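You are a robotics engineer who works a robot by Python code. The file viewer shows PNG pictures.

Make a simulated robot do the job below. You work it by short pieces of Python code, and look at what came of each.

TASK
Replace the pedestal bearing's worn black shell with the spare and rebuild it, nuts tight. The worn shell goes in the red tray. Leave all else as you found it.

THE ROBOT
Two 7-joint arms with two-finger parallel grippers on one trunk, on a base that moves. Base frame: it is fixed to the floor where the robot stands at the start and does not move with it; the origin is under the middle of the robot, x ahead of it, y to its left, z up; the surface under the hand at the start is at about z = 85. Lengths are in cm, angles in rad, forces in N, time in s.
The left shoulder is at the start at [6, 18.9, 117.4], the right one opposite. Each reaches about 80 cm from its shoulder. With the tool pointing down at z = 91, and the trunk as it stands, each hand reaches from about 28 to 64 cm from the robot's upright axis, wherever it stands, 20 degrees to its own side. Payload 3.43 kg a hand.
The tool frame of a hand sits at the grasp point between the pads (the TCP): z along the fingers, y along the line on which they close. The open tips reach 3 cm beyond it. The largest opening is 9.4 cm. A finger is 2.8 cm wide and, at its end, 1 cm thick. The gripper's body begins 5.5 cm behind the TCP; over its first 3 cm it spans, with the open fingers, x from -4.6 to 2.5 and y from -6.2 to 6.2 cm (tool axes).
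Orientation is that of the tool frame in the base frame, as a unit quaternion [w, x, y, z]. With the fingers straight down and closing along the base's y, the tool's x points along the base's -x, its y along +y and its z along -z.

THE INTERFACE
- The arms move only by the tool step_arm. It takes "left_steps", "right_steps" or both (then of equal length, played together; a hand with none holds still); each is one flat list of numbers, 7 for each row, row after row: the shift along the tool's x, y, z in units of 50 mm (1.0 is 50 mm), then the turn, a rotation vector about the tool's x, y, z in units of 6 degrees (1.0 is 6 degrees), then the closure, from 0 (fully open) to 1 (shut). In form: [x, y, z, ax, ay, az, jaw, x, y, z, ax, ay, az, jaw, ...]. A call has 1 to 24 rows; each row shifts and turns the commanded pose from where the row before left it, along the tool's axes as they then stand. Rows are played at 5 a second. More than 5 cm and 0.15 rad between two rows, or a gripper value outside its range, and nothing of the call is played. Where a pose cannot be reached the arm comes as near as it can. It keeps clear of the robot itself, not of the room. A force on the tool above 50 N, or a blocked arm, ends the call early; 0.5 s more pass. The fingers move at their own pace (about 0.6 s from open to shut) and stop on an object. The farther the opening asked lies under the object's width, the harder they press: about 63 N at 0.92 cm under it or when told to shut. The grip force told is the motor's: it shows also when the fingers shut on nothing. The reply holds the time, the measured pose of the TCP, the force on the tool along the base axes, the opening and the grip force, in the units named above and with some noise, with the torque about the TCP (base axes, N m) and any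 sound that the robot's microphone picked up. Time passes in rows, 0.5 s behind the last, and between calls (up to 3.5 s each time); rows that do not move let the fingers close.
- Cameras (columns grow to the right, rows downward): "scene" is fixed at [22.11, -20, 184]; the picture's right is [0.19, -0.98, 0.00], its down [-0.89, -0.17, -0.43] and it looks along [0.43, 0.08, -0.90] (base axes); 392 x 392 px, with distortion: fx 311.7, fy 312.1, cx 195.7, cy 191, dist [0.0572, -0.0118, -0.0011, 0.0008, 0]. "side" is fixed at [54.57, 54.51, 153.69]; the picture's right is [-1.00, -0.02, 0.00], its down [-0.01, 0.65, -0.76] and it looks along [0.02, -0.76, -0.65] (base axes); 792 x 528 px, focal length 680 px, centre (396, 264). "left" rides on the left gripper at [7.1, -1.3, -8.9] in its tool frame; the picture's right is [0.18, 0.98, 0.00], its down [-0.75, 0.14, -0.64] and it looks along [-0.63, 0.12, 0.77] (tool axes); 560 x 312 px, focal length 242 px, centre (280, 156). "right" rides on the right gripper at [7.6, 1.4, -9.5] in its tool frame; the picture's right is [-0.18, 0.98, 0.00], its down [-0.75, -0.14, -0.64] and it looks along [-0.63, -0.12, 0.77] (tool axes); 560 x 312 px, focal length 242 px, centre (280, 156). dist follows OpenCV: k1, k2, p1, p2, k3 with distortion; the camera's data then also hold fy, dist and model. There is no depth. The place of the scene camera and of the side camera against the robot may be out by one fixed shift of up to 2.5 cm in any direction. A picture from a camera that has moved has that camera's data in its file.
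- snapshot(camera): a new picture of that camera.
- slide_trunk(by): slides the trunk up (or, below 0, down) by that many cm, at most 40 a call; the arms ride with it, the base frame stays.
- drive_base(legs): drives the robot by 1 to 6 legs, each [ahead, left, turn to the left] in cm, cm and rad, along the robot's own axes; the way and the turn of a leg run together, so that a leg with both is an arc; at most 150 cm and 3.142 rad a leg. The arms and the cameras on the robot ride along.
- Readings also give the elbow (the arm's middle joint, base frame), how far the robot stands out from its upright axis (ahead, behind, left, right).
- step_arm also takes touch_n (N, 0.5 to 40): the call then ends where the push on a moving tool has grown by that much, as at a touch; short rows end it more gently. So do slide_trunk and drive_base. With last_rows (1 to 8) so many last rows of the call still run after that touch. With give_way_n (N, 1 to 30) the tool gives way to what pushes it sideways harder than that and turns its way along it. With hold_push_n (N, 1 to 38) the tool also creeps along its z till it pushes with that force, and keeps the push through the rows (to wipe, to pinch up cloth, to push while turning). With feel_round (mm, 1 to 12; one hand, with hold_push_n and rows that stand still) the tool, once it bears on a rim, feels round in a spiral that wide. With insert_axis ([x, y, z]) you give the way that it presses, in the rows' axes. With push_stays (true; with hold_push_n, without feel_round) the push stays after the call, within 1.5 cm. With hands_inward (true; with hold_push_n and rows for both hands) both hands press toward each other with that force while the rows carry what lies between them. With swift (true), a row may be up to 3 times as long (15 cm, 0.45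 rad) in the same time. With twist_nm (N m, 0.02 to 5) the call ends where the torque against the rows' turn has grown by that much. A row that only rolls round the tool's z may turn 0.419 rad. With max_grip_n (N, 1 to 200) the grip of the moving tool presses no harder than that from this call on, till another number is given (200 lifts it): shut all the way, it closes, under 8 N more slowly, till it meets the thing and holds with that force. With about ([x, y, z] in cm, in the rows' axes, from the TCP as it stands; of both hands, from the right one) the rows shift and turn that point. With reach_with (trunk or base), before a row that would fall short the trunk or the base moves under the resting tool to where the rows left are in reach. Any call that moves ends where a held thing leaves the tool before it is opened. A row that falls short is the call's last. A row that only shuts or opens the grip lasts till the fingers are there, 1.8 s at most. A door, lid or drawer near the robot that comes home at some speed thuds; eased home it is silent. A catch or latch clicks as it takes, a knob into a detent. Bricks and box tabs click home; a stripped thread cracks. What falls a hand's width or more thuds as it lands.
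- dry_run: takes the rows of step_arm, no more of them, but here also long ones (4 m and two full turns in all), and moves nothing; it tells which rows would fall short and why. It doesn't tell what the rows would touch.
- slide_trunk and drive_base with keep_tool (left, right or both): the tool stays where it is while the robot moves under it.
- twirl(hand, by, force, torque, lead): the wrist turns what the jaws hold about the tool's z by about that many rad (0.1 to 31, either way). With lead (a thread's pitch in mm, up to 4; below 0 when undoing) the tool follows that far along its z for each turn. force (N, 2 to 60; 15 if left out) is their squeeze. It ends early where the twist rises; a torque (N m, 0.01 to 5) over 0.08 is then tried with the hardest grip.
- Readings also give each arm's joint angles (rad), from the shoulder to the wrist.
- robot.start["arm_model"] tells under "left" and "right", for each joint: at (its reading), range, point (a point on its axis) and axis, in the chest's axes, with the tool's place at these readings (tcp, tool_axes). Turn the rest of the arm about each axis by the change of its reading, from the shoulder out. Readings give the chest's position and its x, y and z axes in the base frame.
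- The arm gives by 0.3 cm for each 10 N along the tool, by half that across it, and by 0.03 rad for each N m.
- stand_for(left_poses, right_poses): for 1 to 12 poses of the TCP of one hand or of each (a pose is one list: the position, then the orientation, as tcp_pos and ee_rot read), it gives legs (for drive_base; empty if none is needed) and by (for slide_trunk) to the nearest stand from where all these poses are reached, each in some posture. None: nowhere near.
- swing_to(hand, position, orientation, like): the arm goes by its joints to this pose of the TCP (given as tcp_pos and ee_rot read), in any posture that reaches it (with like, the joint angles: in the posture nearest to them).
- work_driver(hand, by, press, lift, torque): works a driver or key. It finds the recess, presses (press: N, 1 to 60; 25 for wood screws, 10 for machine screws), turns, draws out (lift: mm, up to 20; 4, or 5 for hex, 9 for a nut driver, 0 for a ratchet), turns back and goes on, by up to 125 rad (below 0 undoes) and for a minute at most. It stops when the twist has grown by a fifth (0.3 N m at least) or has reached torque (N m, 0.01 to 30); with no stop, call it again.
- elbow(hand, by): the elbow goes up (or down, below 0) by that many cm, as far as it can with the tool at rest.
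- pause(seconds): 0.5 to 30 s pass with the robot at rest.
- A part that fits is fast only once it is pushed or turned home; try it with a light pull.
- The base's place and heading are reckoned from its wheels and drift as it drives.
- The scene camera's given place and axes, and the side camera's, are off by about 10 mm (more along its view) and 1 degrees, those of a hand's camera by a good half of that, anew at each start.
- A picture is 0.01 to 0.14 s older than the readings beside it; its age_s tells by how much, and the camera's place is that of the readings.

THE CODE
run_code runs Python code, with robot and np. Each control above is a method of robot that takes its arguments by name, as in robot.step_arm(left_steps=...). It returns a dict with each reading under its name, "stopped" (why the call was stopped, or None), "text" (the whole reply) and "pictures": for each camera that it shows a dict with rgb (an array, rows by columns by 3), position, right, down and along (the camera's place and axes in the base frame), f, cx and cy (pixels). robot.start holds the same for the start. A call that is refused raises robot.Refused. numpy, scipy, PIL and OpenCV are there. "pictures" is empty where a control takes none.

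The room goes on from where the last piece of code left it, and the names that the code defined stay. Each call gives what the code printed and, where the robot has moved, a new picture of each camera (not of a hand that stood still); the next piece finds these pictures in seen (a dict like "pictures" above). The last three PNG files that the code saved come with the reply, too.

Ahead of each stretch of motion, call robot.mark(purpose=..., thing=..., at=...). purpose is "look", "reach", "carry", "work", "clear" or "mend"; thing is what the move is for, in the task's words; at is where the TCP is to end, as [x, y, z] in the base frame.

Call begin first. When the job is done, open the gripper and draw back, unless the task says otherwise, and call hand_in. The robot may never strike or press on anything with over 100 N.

Request:
begin()

```text
The code runs in /workdir/runs/start0.
time: 0.0
left_tcp_pos: [39.79, 28.09, 113.27]
left_ee_rot: [-0.001, 0.0, 1.0, 0.0]
left_force: [0.8, -0.5, -0.2]
left_wrist_torque: [0.0, 0.03, 0.04]
left_opening: 9.38
left_gripper_force: 0.1
left_joint angles: [0.267, 0.129, 0.232, 1.829, 0.0, 0.951, -0.267]
left_elbow: [16.41, 21.84, 146.74]
right_tcp_pos: [33.96, -8.63, 111.09]
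right_ee_rot: [0.001, -0.001, 1.0, 0.0]
right_force: [0.0, -0.3, 1.0]
right_wrist_torque: [0.0, -0.01, 0.01]
right_opening: 9.42
right_gripper_force: 0.0
right_joint angles: [-0.353, 0.021, 0.23, 2.079, 0.0, 0.81, 0.353]
right_elbow: [13.1, -16.45, 147.87]
trunk travel left (down, up): [-74.6, 24.4]
robot x, y, heading: [-0.01, 0.09, 0.001]
stands out: [44.6, 23.0, 34.4, 27.2]
chest position: [0.11, 0.02, 117.33]
chest axes: [[1.0, 0.0, -0.001], [0.0, 1.0, -0.0005], [0.001, 0.0005, 1.0]]
at 0 s; pictures: scene, right, left, side
```

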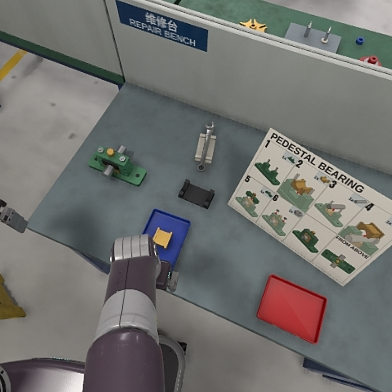

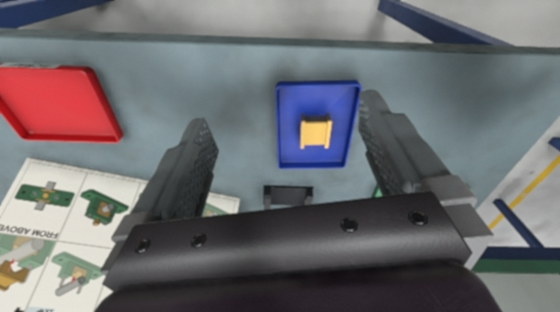

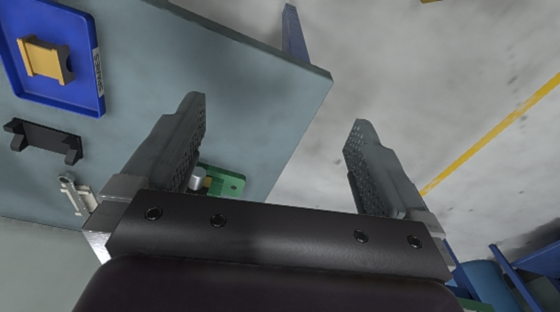

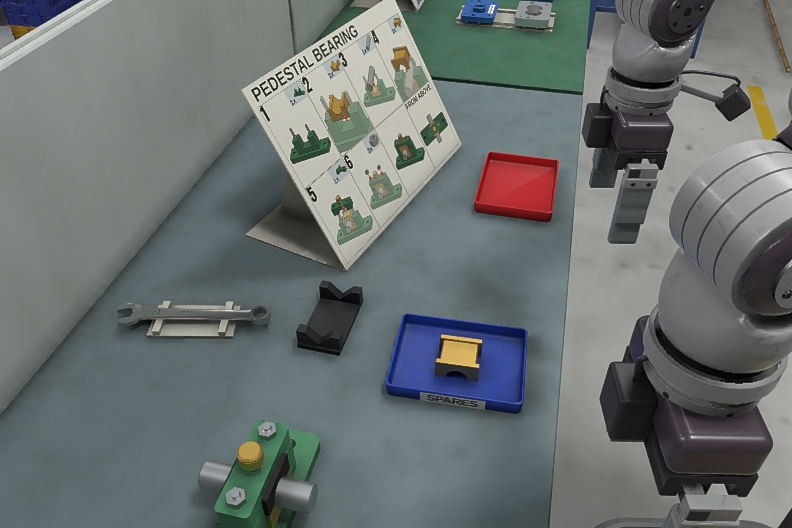

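```python
from PIL import Image
import cv2
print(robot.start.keys())
P=robot.start['pictures']
for k,v in P.items():
    print(k,{a:b for a,b in v.items() if a!='rgb'})
def crop(p,box,s,name):
    im=Image.fromarray(np.asarray(p['rgb'] if isinstance(p,dict) else p).astype(np.uint8)).crop(box)
    im=im.resize((int(im.width*s),int(im.height*s)),Image.LANCZOS); im.save(name)
crop(P['side'],(230,0,480,280),4,'a.png')
crop(P['scene'],(220,115,392,295),6,'b.png')
crop(P['side'],(170,390,350,528),6,'c.png')
print(robot.start['arm_model'])
```

```text
dict_keys(['stopped', 'text', 'time', 'left_tcp_pos', 'left_ee_rot', 'left_force', 'left_wrist_torque', 'left_opening', 'left_gripper_force', 'left_joint angles', 'left_elbow', 'right_tcp_pos', 'right_ee_rot', 'right_force', 'right_wrist_torque', 'right_opening', 'right_gripper_force', 'right_joint angles', 'right_elbow', 'trunk travel left (down, up)', 'robot x, y, heading', 'stands out', 'chest position', 'chest axes', 'pictures', 'arm_model'])
scene {'position': array([ 22.11, -20.  , 184.  ]), 'right': array([ 0.1855, -0.9826,  0.    ]), 'down': array([-0.8858, -0.1672, -0.4329]), 'along': array([ 0.4254,  0.0803, -0.9014]), 'f': 311.7, 'cx': 195.7, 'cy': 191.0, 'fy': 312.1, 'dist': array([ 0.0572, -0.0118, -0.0011,  0.0008,  0.    ]), 'model': 'radial', 'age_s': 0.064}
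right {'position': array([ 26.29,  -7.16, 120.6 ]), 'right': array([1.830e-01, 9.831e-01, 5.000e-04]), 'down': array([ 0.7538, -0.1406,  0.6419]), 'along': array([ 0.6311, -0.117 , -0.7668]), 'f': 241.5, 'cx': 280.0, 'cy': 156.0, 'age_s': 0.055}
left {'position': array([ 32.79,  26.78, 122.32]), 'right': array([-1.833e-01,  9.831e-01,  2.000e-04]), 'down': array([0.7534, 0.1403, 0.6424]), 'along': array([ 0.6315,  0.1179, -0.7664]), 'f': 241.5, 'cx': 280.0, 'cy': 156.0, 'age_s': 0.028}
side {'position': array([ 54.57,  54.51, 153.69]), 'right': array([-0.9998, -0.0219,  0.    ]), 'down': array([-0.0143,  0.6506, -0.7592]), 'along': array([ 0.0167, -0.7591, -0.6508]), 'f': 680.1, 'cx': 396.0, 'cy': 264.0, 'age_s': 0.092}
{'left': {'at': [0.26738, 0.12863, 0.23248, 1.82876, -0.00017, 0.9519, -0.26738], 'range': [[-2.25147, 2.25147], [-0.31416, 2.70526], [-0.45379, 1.65806], [0.03491, 2.56563], [-2.86234, 2.86234], [-2.00713, 0.95993], [-3.00197, 3.00197]], 'point': [[5.89, 18.83, -9.95], [5.88, 18.83, 0.05], [7.83, 19.36, 15.8], [16.35, 21.69, 29.44], [25.1, 24.09, 27.25], [39.56, 28.05, 16.6], [39.56, 28.05, 9.6]], 'axis': [[-0.001, -0.0005, 1.0], [-0.2642, 0.9645, 0.0002], [-0.2642, 0.9645, 0.0002], [-0.2642, 0.9645, 0.0002], [-0.7861, -0.2155, 0.5793], [-0.2642, 0.9645, 0.0003], [-0.001, -0.0006, 1.0]], 'slides': [False, False, False, False, False, False, False], 'tcp': [39.58, 28.06, -3.9], 'tool_axes': [[-1.0, 0.0, -0.001], [0.0, 1.0, 0.0006], [0.001, 0.0006, -1.0]]}, 'right': {'at': [-0.35256, 0.02147, 0.23038, 2.07921, -0.00017, 0.81036, 0.35273], 'range': [[-2.25147, 2.25147], [-0.31416, 2.70526], [-0.45379, 1.65806], [0.03491, 2.56563], [-2.86234, 2.86234], [-2.00713, 0.95993], [-3.00197, 3.00197]], 'point': [[5.89, -18.93, -9.96], [5.88, -18.94, 0.04], [6.19, -18.83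, 15.91], [13.04, -16.31, 30.43], [21.17, -13.31, 26.99], [33.69, -8.71, 14.32], [33.7, -8.7, 7.32]], 'axis': [[0.001, 0.0005, -1.0], [-0.3453, 0.9385, 0.0001], [-0.3453, 0.9385, 0.0001], [-0.3453, 0.9385, 0.0001], [0.6807, 0.2506, -0.6884], [-0.3454, 0.9385, 0.0], [0.0012, 0.0005, -1.0]], 'slides': [False, False, False, False, False, False, False], 'tcp': [33.72, -8.7, -6.18], 'tool_axes': [[-1.0, 0.0, -0.0012], [0.0, 1.0, 0.0005], [0.0012, 0.0005, -1.0]]}}
at 0 s; pictures: a.png, b.png, c.png
```

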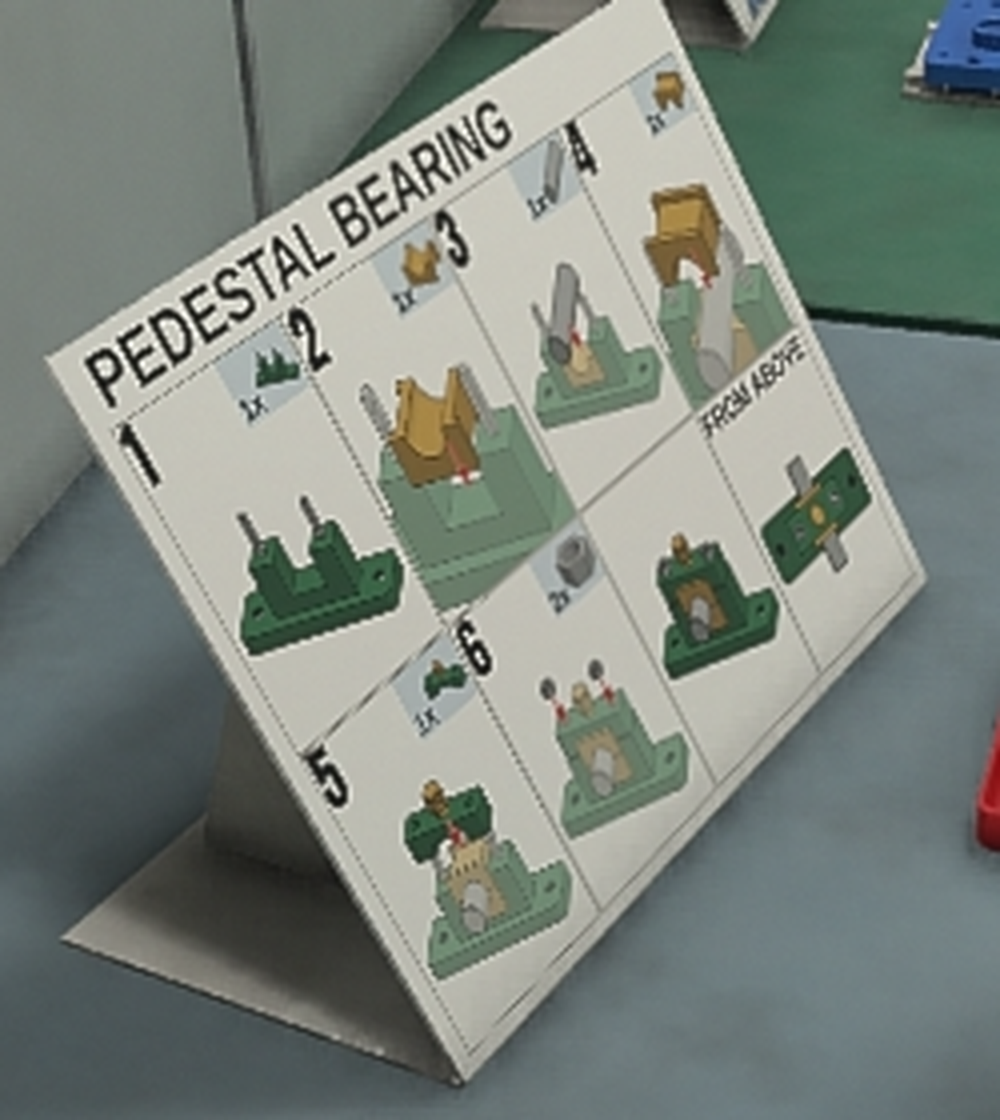

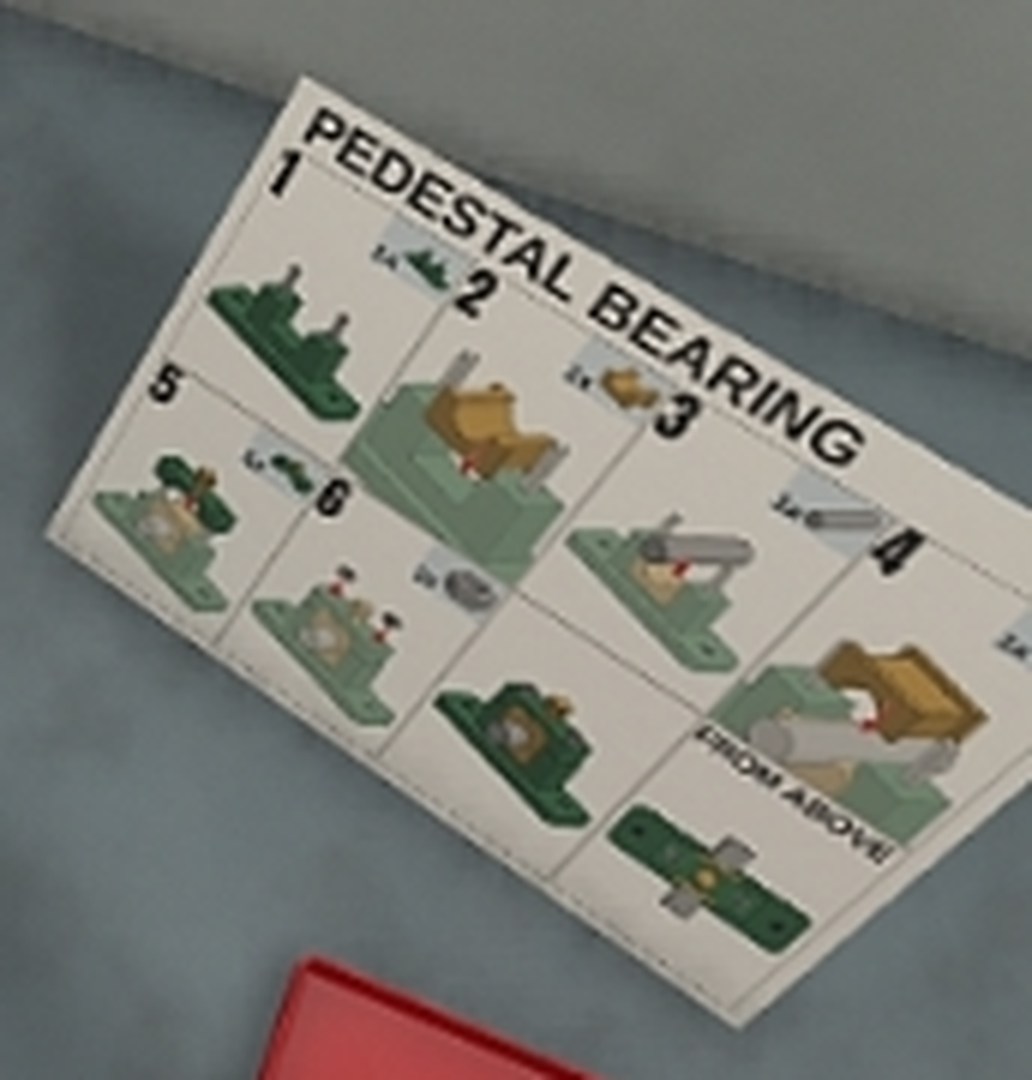

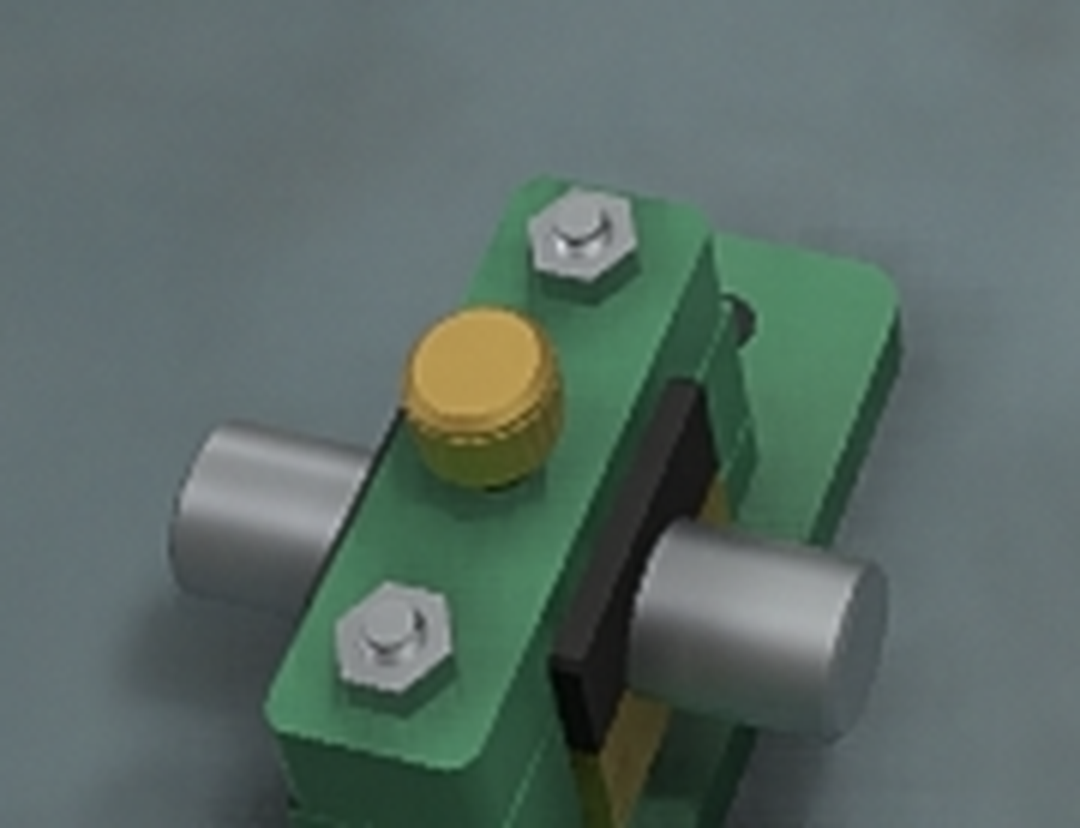

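```python
import time
from scipy.spatial.transform import Rotation as Rot
def snap(cam,n=1):
    acc=None
    for i in range(n):
        r=robot.snapshot(camera=cam); p=r['pictures'][cam]
        a=np.asarray(p['rgb']).astype(float)
        acc=a if acc is None else acc+a
    p=dict(p); p['rgb']=np.clip(acc/n+.5,0,255).astype(np.uint8)
    global last_snap; last_snap=r
    return p
S0={c:snap(c,4) for c in ['scene','side','left','right']}
print(last_snap['text'])
def ray(p,u,v):
    if 'dist' in p:
        K=np.array([[p['f'],0,p['cx']],[0,p['fy'],p['cy']],[0,0,1]])
        x,y=cv2.undistortPoints(np.array([[[u,v]]],float),K,np.array(p['dist']))[0,0]
    else:
        x=(u-p['cx'])/p['f'];y=(v-p['cy'])/p['f']
    d=x*np.array(p['right'])+y*np.array(p['down'])+np.array(p['along'])
    return np.array(p['position'],float),d/np.linalg.norm(d)
def onz(p,u,v,z):
    o,d=ray(p,u,v); return o+d*(z-o[2])/d[2]
def proj(p,X):
    X=np.atleast_2d(X)-p['position']
    c=np.stack([X@p['right'],X@p['down'],X@p['along']],1)
    if 'dist' in p:
        K=np.array([[p['f'],0,p['cx']],[0,p['fy'],p['cy']],[0,0,1]])
        return cv2.projectPoints(c,np.zeros(3),np.zeros(3),K,np.array(p['dist']))[0][:,0]
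    return np.stack([p['cx']+p['f']*c[:,0]/c[:,2],p['cy']+p['f']*c[:,1]/c[:,2]],1)
def tri(*obs):
    A=np.zeros((3,3));b=np.zeros(3);rs=[]
    for p,u,v in obs:
        o,d=ray(p,u,v);M=np.eye(3)-np.outer(d,d);A+=M;b+=M@o;rs.append((o,M))
    X=np.linalg.solve(A,b)
    return X,[float(np.linalg.norm(M@(X-o))) for o,M in rs]
from PIL import ImageDraw
def gcrop(p,box,s,name,step=10,gamma=1.0,pts=None,lines=None):
    a=np.asarray(p['rgb'] if isinstance(p,dict) else p)
    if gamma!=1: a=(255*(a/255.)**gamma).astype(np.uint8)
    im=Image.fromarray(a).crop(box); im=im.resize((int(im.width*s),int(im.height*s)),Image.BICUBIC)
    d=ImageDraw.Draw(im)
    for x in range((box[0]//step+1)*step,box[2],step):
        X=(x-box[0])*s; d.line([(X,0),(X,8)],fill='yellow'); d.text((X+2,8),str(x),fill='yellow')
    for y in range((box[1]//step+1)*step,box[3],step):
        Y=(y-box[1])*s; d.line([(0,Y),(8,Y)],fill='yellow'); d.text((10,Y-5),str(y),fill='yellow')
    if pts is not None:
        for u,v in pts:
            X=(u-box[0])*s;Y=(v-box[1])*s; d.ellipse([X-2,Y-2,X+2,Y+2],outline='red')
    if lines is not None:
        for L in lines:
            d.line([((u-box[0])*s,(v-box[1])*s) for u,v in L],fill='red')
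    im.save(name)
np.set_printoptions(precision=3,suppress=True,linewidth=150)
gcrop(S0['scene'],(80,110,230,260),7,'a.png')
gcrop(S0['side'],(105,270,375,370),5,'b.png')
gcrop(S0['side'],(375,300,540,420),7,'c.png')
```

```text
taken
at 0 s; pictures: a.png, b.png, c.png
```

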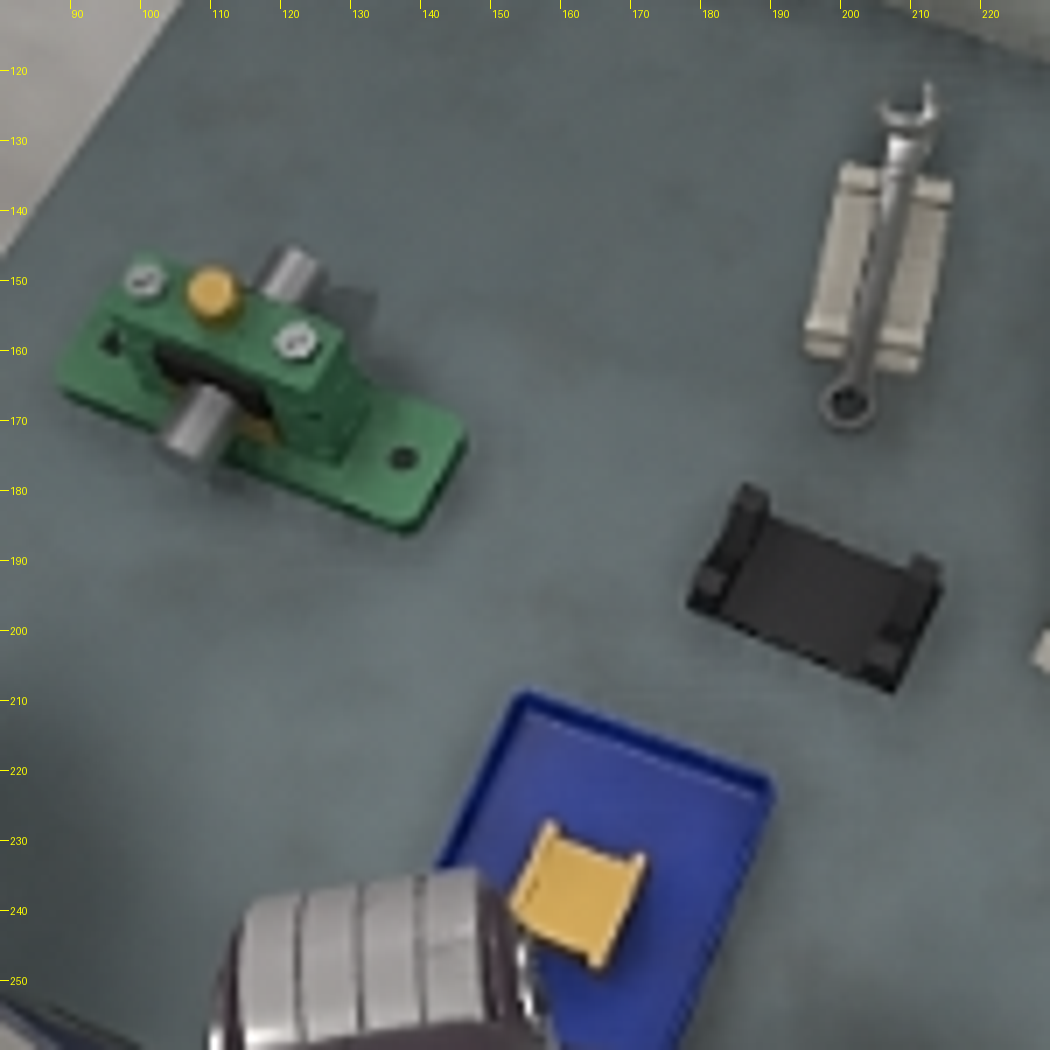

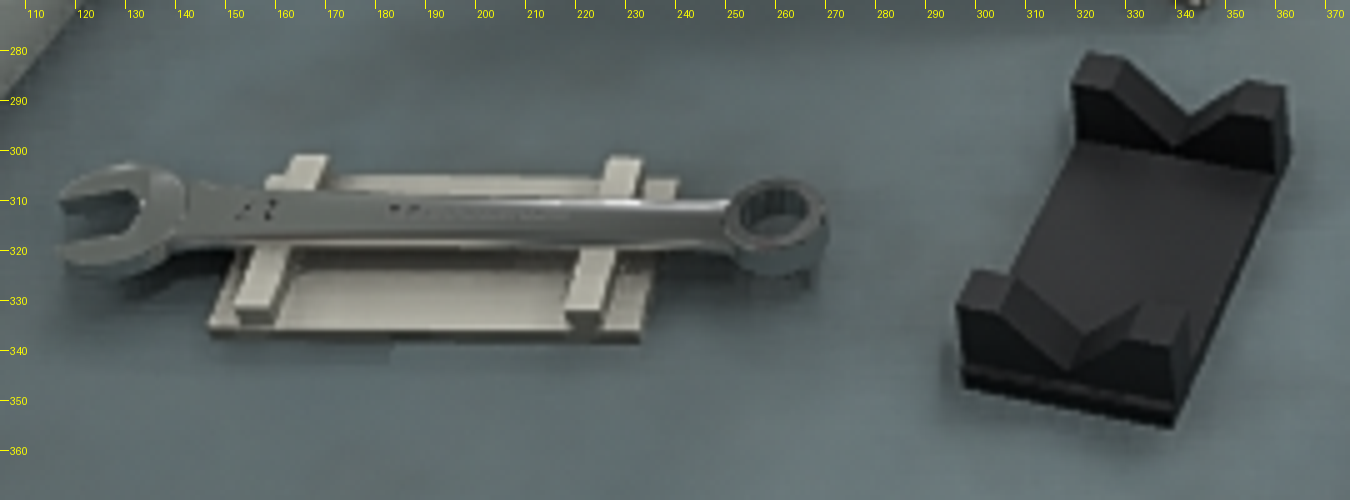

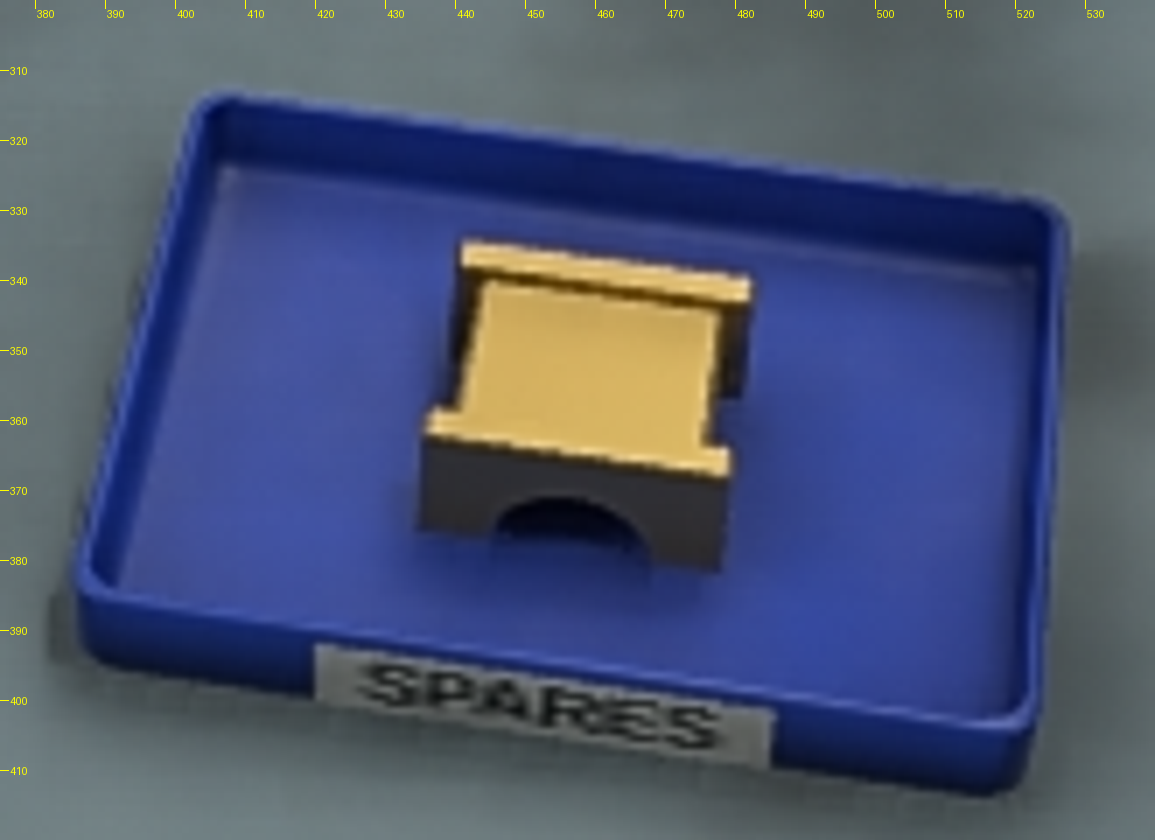

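```python
gcrop(S0['left'],(0,0,260,230),5,'a.png')
gcrop(S0['right'],(245,70,385,215),7,'b.png')
gcrop(S0['side'],(190,408,330,528),8,'c.png')
```

```text
at 0 s; pictures: a.png, b.png, c.png
```

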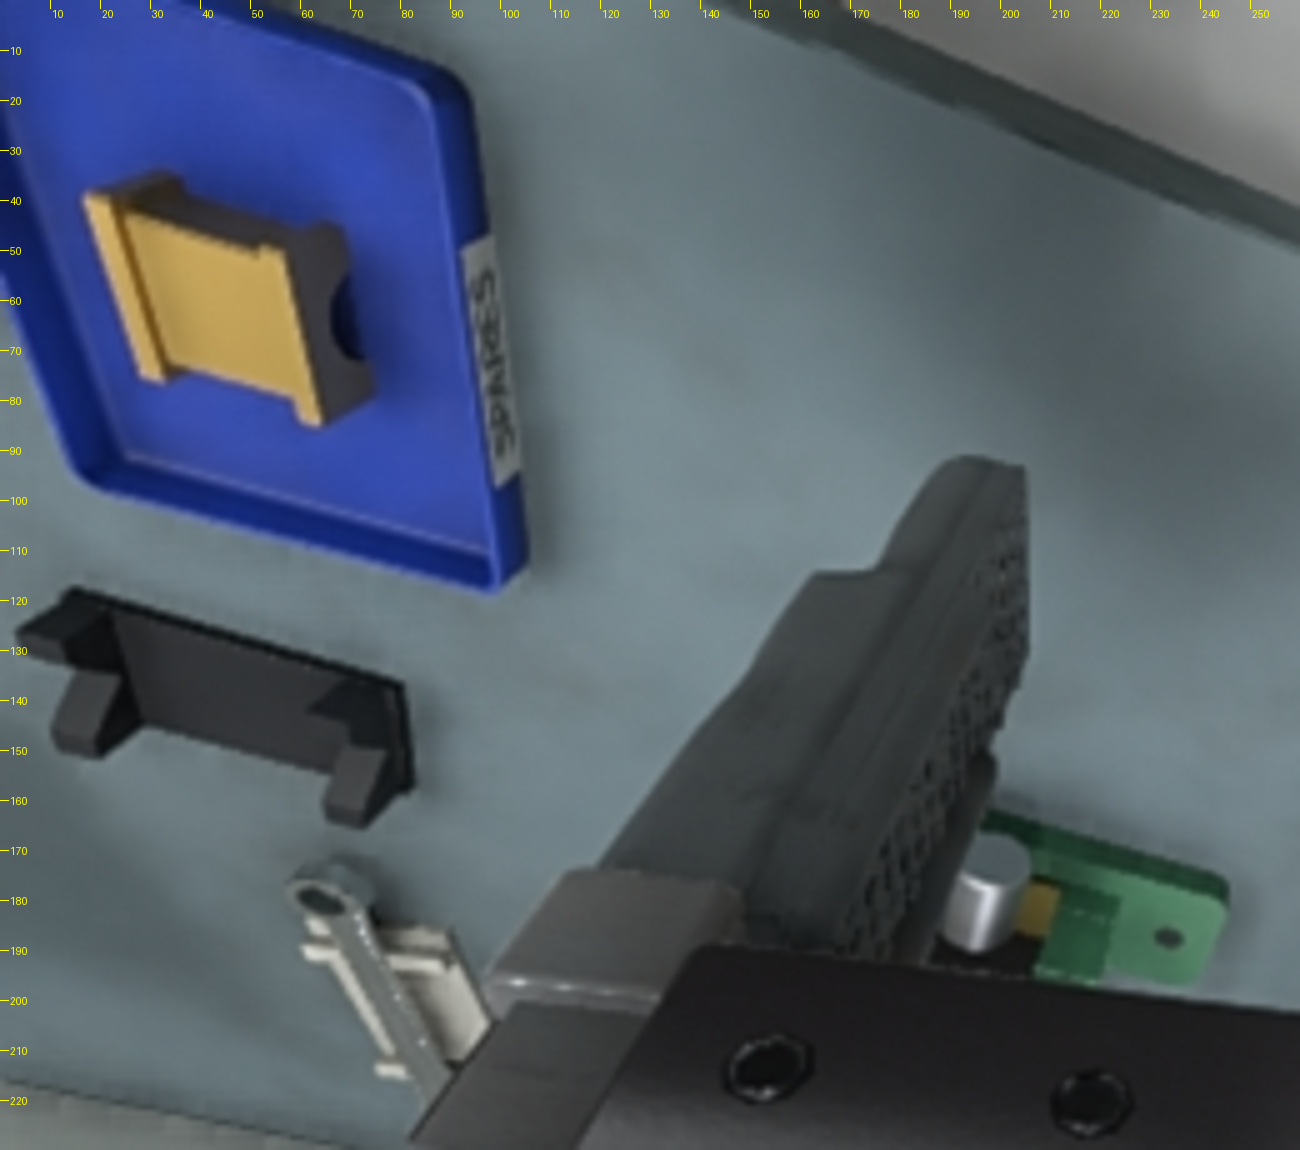

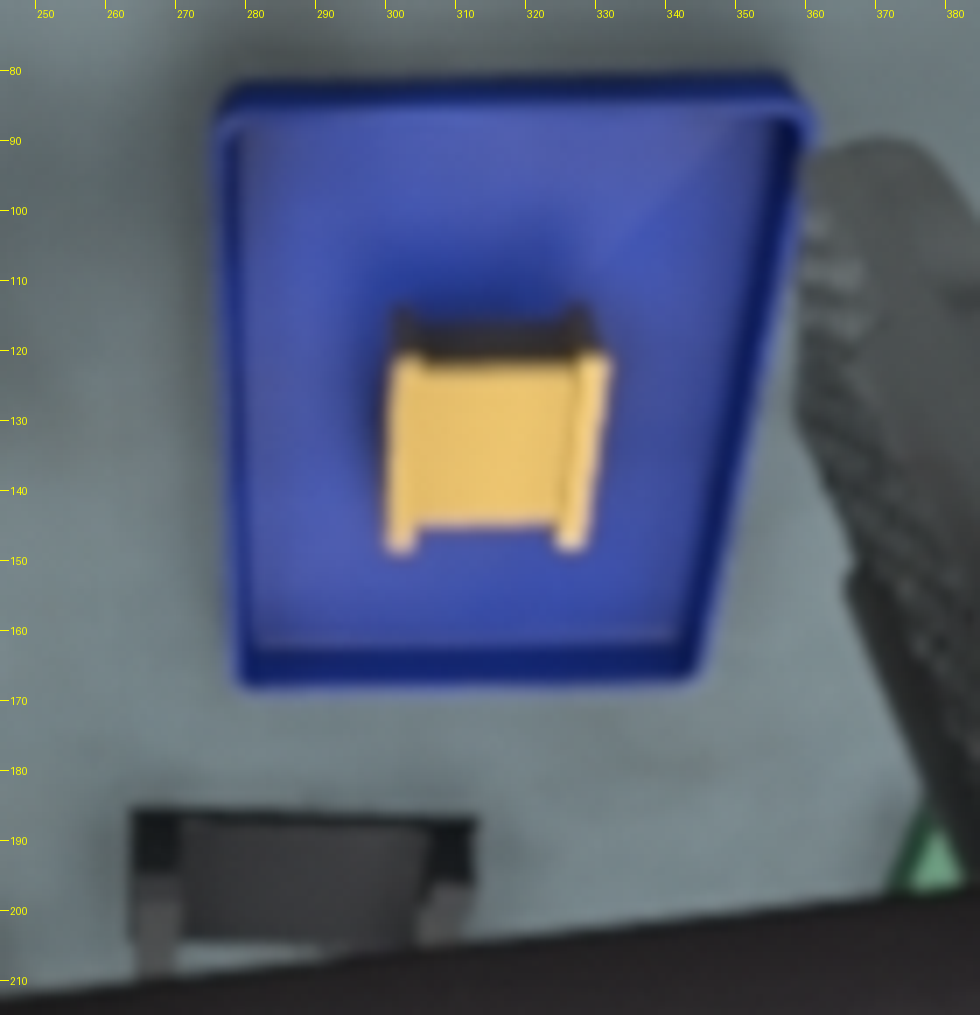

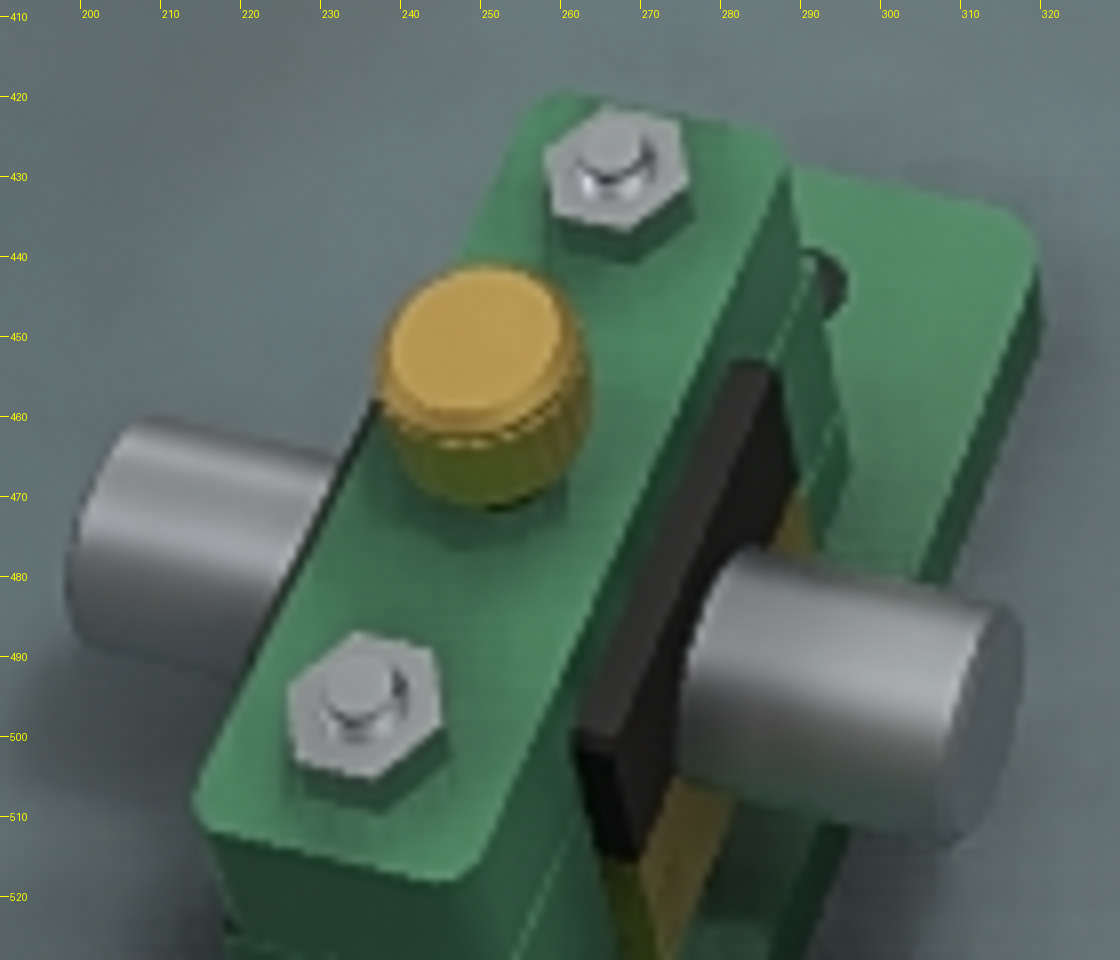

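```python
from scipy.optimize import least_squares
obs={
's_pm':{'side':(441.0,334.4),'left':(28.2,75.6),'right':(300,149),'scene':(172.6,232.3)},
's_mm':{'side':(482.4,339.6),'left':(16.6,38.8),'right':(301.1,120.6),'scene':(166,248.4)},
's_pp':{'side':(435.6,362.0),'left':(65,85.2),'right':(328.6,148.6),'scene':(157.9,227)},
's_mp':{'side':(479.4,368.1),'left':(56.6,49.8),'right':(332.3,120.6)},
'sb_pp':{'side':(434.6,375.6),'left':(75,78.4)},
'sb_mp':{'side':(478.1,381.9),'left':(68.4,45.4)},
'studR':{'side':(266.6,426.3),'scene':(122.2,158.3)},
'studL':{'side':(234.9,494.0),'scene':(100.3,149.7)},
'cup':{'side':(249.4,450.2),'scene':(110.2,151.4)},
'ring':{'side':(260,312.4),'scene':(201.1,167.6),'left':(64,180)},
'v_mp':{'side':(339.8,356),'left':(81,136.4),'scene':(178,196.6),'right':(313.4,186.7)},
'v_mm':{'side':(363.4,301.6),'left':(14.4,117.4),'scene':(207.9,209.3),'right':(263.7,185.3)},
'holeL':{'left':(233.6,187.4),'scene':(96.1,159)},
'holeR':{'side':(291.3,443.5),'scene':(137.5,175.4)},
'cardL':{'side':(345.5,270),'scene':(227.4,204.5),'right':(240,198)},
'cardR':{'side':(462,145),'scene':(343.3,286.5),'right':(28,158)},
'tabL':{'scene':(27,228),'left':(333,82)},
}
cams=['scene','side','left','right'];names=list(obs)
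def adj(p,x):
    q=dict(p);R=Rot.from_rotvec(x[3:]).as_matrix()
    q['position']=p['position']+x[:3]
    for k in['right','down','along']:q[k]=R@p[k]
    return q
X0=np.array([tri(*[(S0[c],*uv) for c,uv in obs[n].items()])[0] for n in names])
def res(x):
    r=[];C={c:adj(S0[c],x[6*i:6*i+6]) for i,c in enumerate(cams)};X=x[24:].reshape(-1,3)
    for n,Xi in zip(names,X):
        for c,uv in obs[n].items(): r+=list((proj(C[c],Xi)[0]-uv)/(0.5 if not n.startswith(('card','tab')) else 1.2))
    for i,c in enumerate(cams):
        r+=list(x[6*i:6*i+3]/(1.6 if i<2 else 0.4))+list(x[6*i+3:6*i+6]/(0.015 if i<2 else 0.008))
    for n in['v_mp','v_mm','tabL']: r.append((X[names.index(n)][2]-85)/0.3)
    return np.array(r)
sol=least_squares(res,np.r_[np.zeros(24),X0.ravel()])
print(sol.cost,sol.x[:24].reshape(4,6))
for n,a,b in zip(names,X0,sol.x[24:].reshape(-1,3)):print(n,a,b)
C0={c:adj(S0[c],sol.x[6*i:6*i+6]) for i,c in enumerate(cams)}
```

```text
22.37708109608742 [[ 2.871 -0.023 -3.513 -0.012  0.005  0.006]
 [ 1.777 -1.039 -1.284 -0.003 -0.014  0.003]
 [-0.626 -0.093  0.778 -0.004 -0.008 -0.008]
 [ 0.335  0.16   0.117 -0.002 -0.002  0.   ]]
s_pm [51.377 -7.203 88.692] [52.904 -8.311 87.749]
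s_mm [46.066 -6.347 88.633] [47.532 -7.472 87.6  ]
s_pp [52.119 -2.381 88.768] [53.661 -3.466 87.782]
s_mp [46.877 -1.83  88.424] [48.214 -2.608 87.692]
sb_pp [51.071  1.061 89.882] [53.723 -3.715 84.942]
sb_mp [46.04   2.742 91.02 ] [48.257 -2.592 85.183]
studR [69.212 13.379 97.255] [71.339 11.801 95.075]
studL [70.796 21.107 97.616] [72.995 19.482 95.139]
cup [70.039 17.241 98.843] [72.155 15.641 96.527]
ring [ 75.822 -11.238  87.825] [ 77.525 -12.79   87.032]
v_mp [64.632 -5.93  85.62 ] [66.202 -6.959 84.861]
v_mm [ 62.22  -16.465  85.495] [ 63.721 -17.499  84.866]
holeL [72.112 24.747 88.366] [73.595 23.413 86.755]
holeR [68.17   9.54  88.839] [70.33   7.98  86.639]
cardL [ 64.426 -22.822  86.488] [ 66.701 -23.734  85.241]
cardR [ 45.416 -59.719  86.191] [ 47.501 -60.516  85.247]
tabL [43.192 35.198 94.257] [46.756 37.801 84.939]
at 0 s; pictures: none, as the robot has not moved
```

```python
X=sol.x[24:].reshape(-1,3)
for n,Xi in zip(names,X):
    print(n,{c:np.round(proj(C0[c],Xi)[0]-uv,1).tolist() for c,uv in obs[n].items()})
gcrop(S0['scene'],(0,0,392,392),3,'a.png',step=20,gamma=0.7)
gcrop(S0['right'],(0,0,560,312),2.5,'b.png',step=20,gamma=0.8)
gcrop(S0['left'],(0,0,560,312),2.5,'c.png',step=20,gamma=0.8)
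```

```text
s_pm {'side': [-0.3, -0.2], 'left': [-0.1, -0.2], 'right': [0.3, -0.3], 'scene': [0.0, -0.2]}
s_mm {'side': [-0.0, 0.5], 'left': [-0.2, -0.5], 'right': [0.0, 0.8], 'scene': [-0.0, 0.1]}
s_pp {'side': [0.1, 0.2], 'left': [-0.2, 0.4], 'right': [0.0, -0.4], 'scene': [0.1, -0.1]}
s_mp {'side': [0.3, 0.2], 'left': [-0.1, 0.4], 'right': [-0.2, -0.0]}
sb_pp {'side': [-0.0, -0.1], 'left': [0.1, -0.1]}
sb_mp {'side': [-0.0, -0.4], 'left': [0.4, -0.2]}
studR {'side': [0.0, 0.0], 'scene': [0.0, -0.0]}
studL {'side': [0.0, 0.0], 'scene': [0.0, -0.1]}
cup {'side': [-0.0, -0.0], 'scene': [-0.1, 0.1]}
ring {'side': [0.2, 0.2], 'scene': [0.3, -0.0], 'left': [-0.1, 0.3]}
v_mp {'side': [-0.0, -0.0], 'left': [-0.1, -0.1], 'scene': [0.0, 0.0], 'right': [0.2, 0.1]}
v_mm {'side': [-0.1, -0.5], 'left': [0.2, -0.2], 'scene': [-0.3, -0.2], 'right': [-0.0, -0.2]}
holeL {'left': [0.2, 0.3], 'scene': [0.3, 0.5]}
holeR {'side': [-0.1, -0.1], 'scene': [-0.1, 0.3]}
cardL {'side': [0.5, 0.7], 'scene': [0.3, -0.6], 'right': [-0.4, 0.7]}
cardR {'side': [-0.3, 0.1], 'scene': [-0.4, -0.4], 'right': [-0.4, -0.3]}
tabL {'scene': [-1.2, -1.6], 'left': [-0.7, -0.8]}
at 0 s; pictures: a.png, b.png, c.png
```

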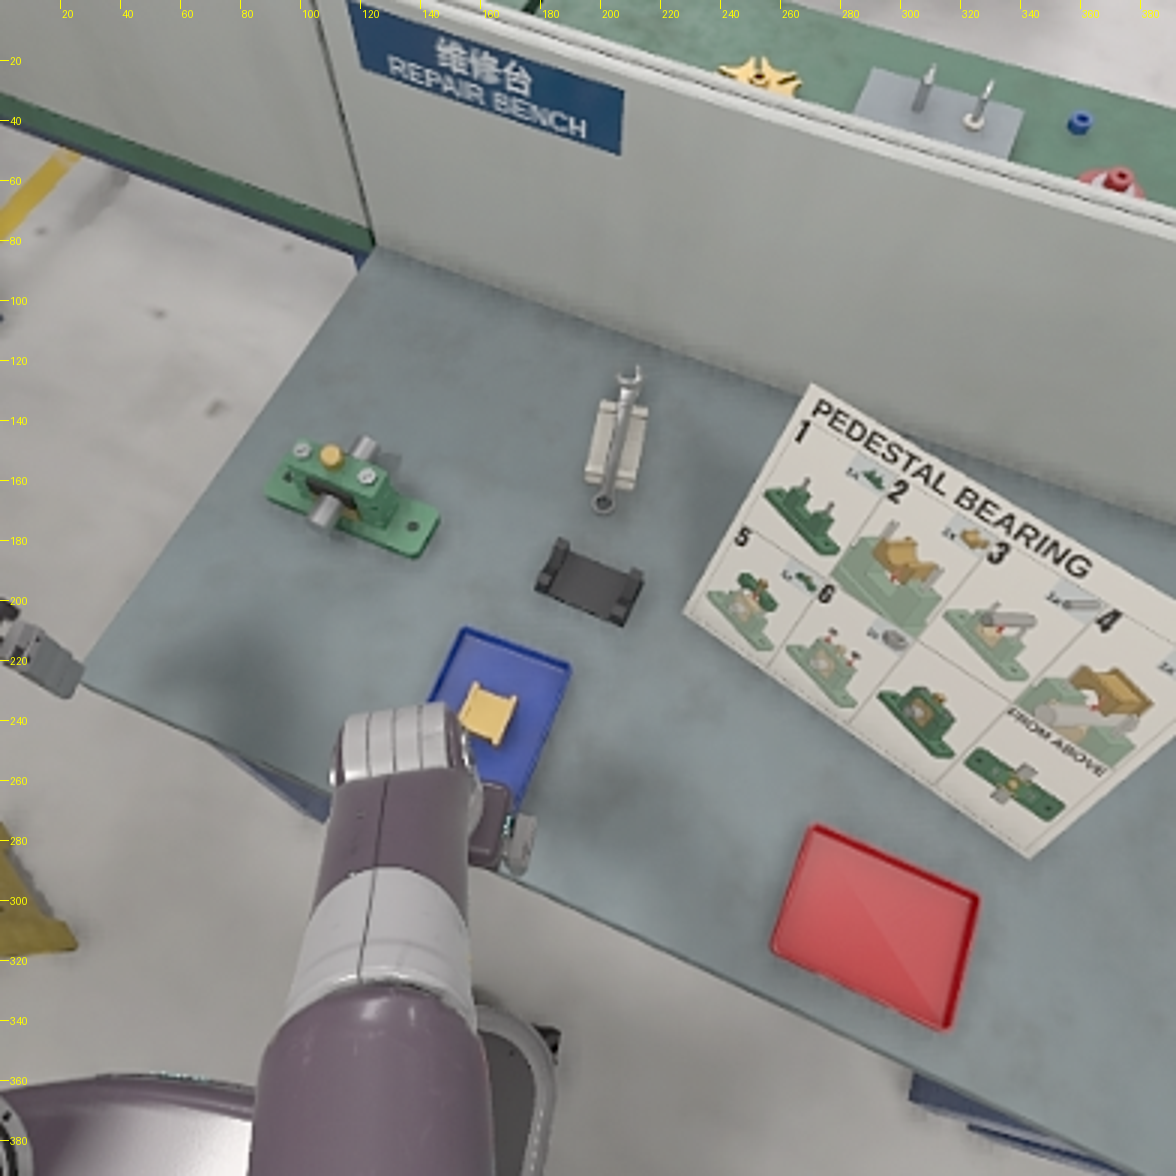

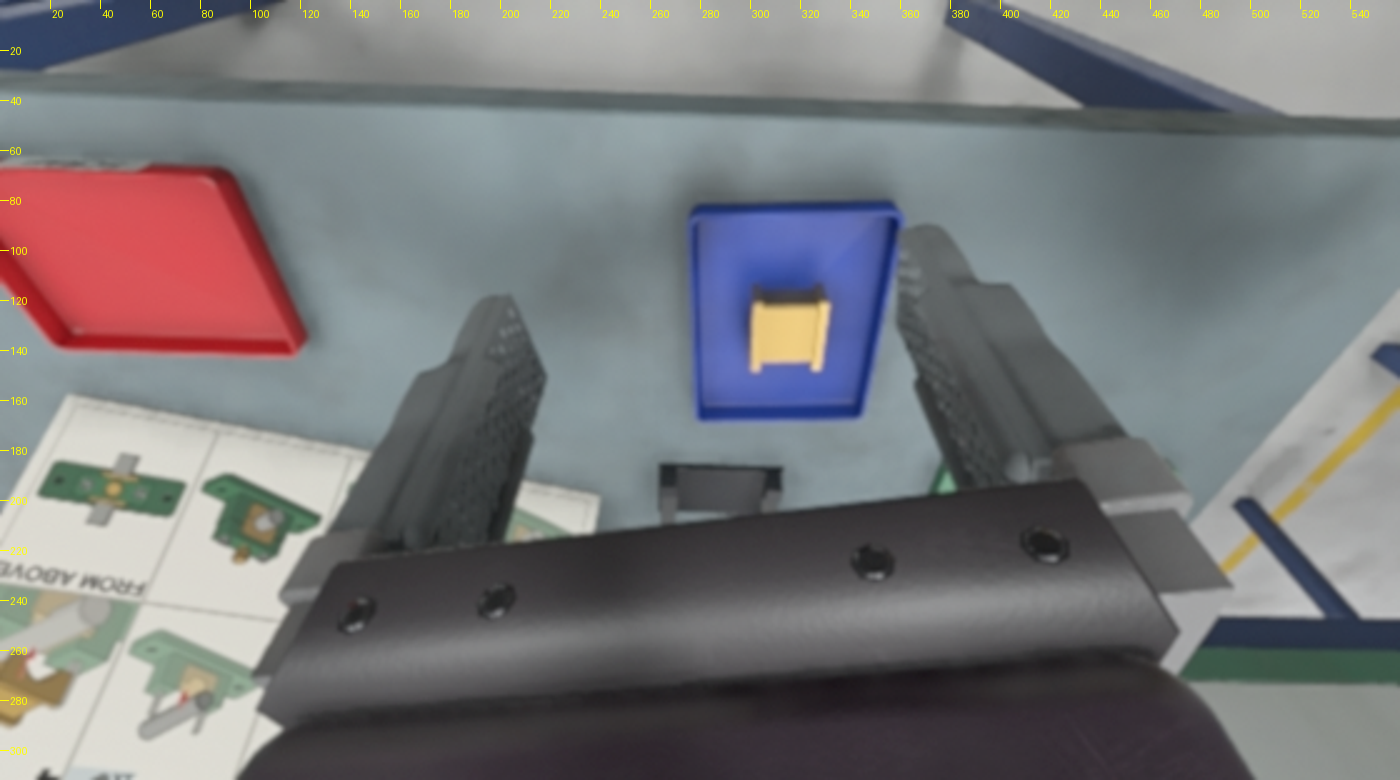

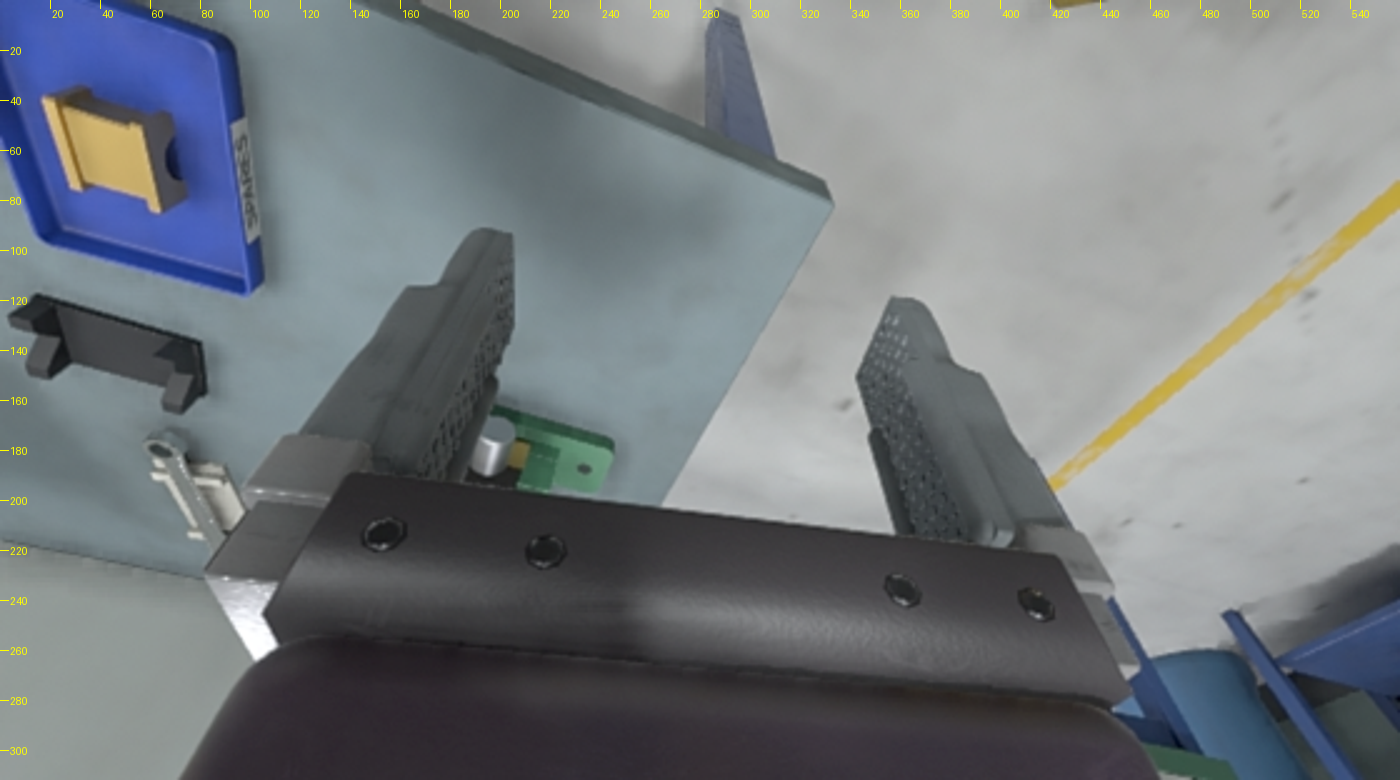

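```python
sc=C0['scene'];sd=C0['side']
print('edge',[onz(sc,u/3,v/3,85) for u,v in[(90,687),(520,880),(1140,1165)]])
print('edge r',[onz(C0['right'],u/2.5,v/2.5,85) for u,v in[(0,88),(700,111),(1400,135)]])
print('back',[onz(sc,u/3,v/3,85) for u,v in[(378,248),(800,393)]])
print('leg L foot',onz(C0['left'],715/2.5,10/2.5,0),onz(C0['left'],740/2.5,18/2.5,0),onz(C0['right'],948/2.5,18/2.5,0),onz(sc,322/3,822/3,0))
print('leg R foot',onz(sc,910/3,1100/3,0))
for z in(10,20,30):print('base',z,onz(sc,490/3,1005/3,z),onz(sc,555/3,1100/3,z))
for z in(100,110,120,130):print('trunk',z,onz(sc,150/3,1073/3,z),onz(sc,250/3,1088/3,z))
print('red',[onz(sc,u/3,v/3,86.5) for u,v in[(812,824),(980,896),(950,1032),(769,948)]])
print('spanner',[onz(sd,105+u/5,270+v/5,87) for u,v in[(775,212),(100,222),(140,218),(60,195),(60,250),(400,199),(400,243),(725,215),(828,212)]])
print('bars',[onz(sd,105+u/5,270+v/5,86.4) for u,v in[(310,156),(252,308),(625,158),(585,308)]])
print('card top',tri((sc,811/3,382/3),(sd,241.5,89)))
def qdown(yaw):
    # fingers down, yaw about base z from the start orientation
    R=Rot.from_euler('z',yaw)*Rot.from_quat([0,1,0,0]);return R
def wq(R):
    q=R.as_quat();return [float(q[3]),float(q[0]),float(q[1]),float(q[2])]
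def Rq(q):return Rot.from_quat([q[1],q[2],q[3],q[0]])
def pose(p,R):return [float(a) for a in p]+wq(R)
r=robot.stand_for(right_poses=[pose([86,-12.5,88.5],qdown(0))]);print(r['text'])
r=robot.stand_for(left_poses=[pose([72,15.6,96],qdown(-.2)),pose([72,15.6,106],qdown(-.2))],right_poses=[pose([86,-12.5,88.5],qdown(0)),pose([86,-12.5,98.5],qdown(0)),pose([71,3,96],qdown(-1.57)),pose([42,-50,89],qdown(0))]);print(r['text'])
```

```text
edge [array([46.186, 36.144, 85.   ]), array([ 35.709, -12.295,  85.   ]), array([ 23.861, -69.192,  85.   ])]
edge r [array([ 28.099, -46.061,  85.   ]), array([36.213, -8.802, 85.   ]), array([44.76 , 30.195, 85.   ])]
back [array([110.743,  24.009,  85.   ]), array([ 98.646, -33.531,  85.   ])]
leg L foot [49.241 31.743  0.   ] [49.649 36.293  0.   ] [52.011 31.611  0.   ] [48.377 33.368  0.   ]
leg R foot [ 24.282 -76.755   0.   ]
base 10 [24.299 -5.726 10.   ] [ 13.3   -18.929  10.   ]
base 20 [24.339 -6.565 20.   ] [ 13.985 -18.993  20.   ]
base 30 [24.379 -7.403 30.   ] [ 14.671 -19.057  30.   ]
trunk 100 [ 15.701  10.44  100.   ] [ 16.076   2.87  100.   ]
trunk 110 [ 16.854   6.655 110.   ] [ 17.182   0.026 110.   ]
trunk 120 [ 18.007   2.87  120.   ] [ 18.289  -2.818 120.   ]
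trunk 130 [ 19.16   -0.914 130.   ] [ 19.395  -5.663 130.   ]
red [array([ 46.24 , -39.398,  86.5  ]), array([ 42.763, -55.456,  86.5  ]), array([ 30.601, -52.873,  86.5  ]), array([ 34.211, -36.422,  86.5  ])]
spanner [array([ 77.574, -12.875,  87.   ]), array([ 96.145, -12.284,  87.   ]), array([ 95.087, -12.451,  87.   ]), array([ 97.615, -13.331,  87.   ]), array([ 96.887, -11.193,  87.   ]), array([ 88.08 , -13.274,  87.   ]), array([ 87.63 , -11.563,  87.   ]), array([ 78.932, -12.743,  87.   ]), array([ 76.112, -12.89 ,  87.   ])]
bars [array([ 91.392, -15.594,  86.4  ]), array([91.287, -9.65 , 86.4  ]), array([ 82.409, -15.605,  86.4  ]), array([82.255, -9.754, 86.4  ])]
card top (array([ 79.696, -30.648, 111.398]), [0.023490938775754176, 0.02349093877576218])
legs: [[37.5, 0.0, 0.0]]
by: 0.0
legs: [[37.5, 0.0, 0.0]]
by: 0.0
at 0 s; pictures: scene, side
```

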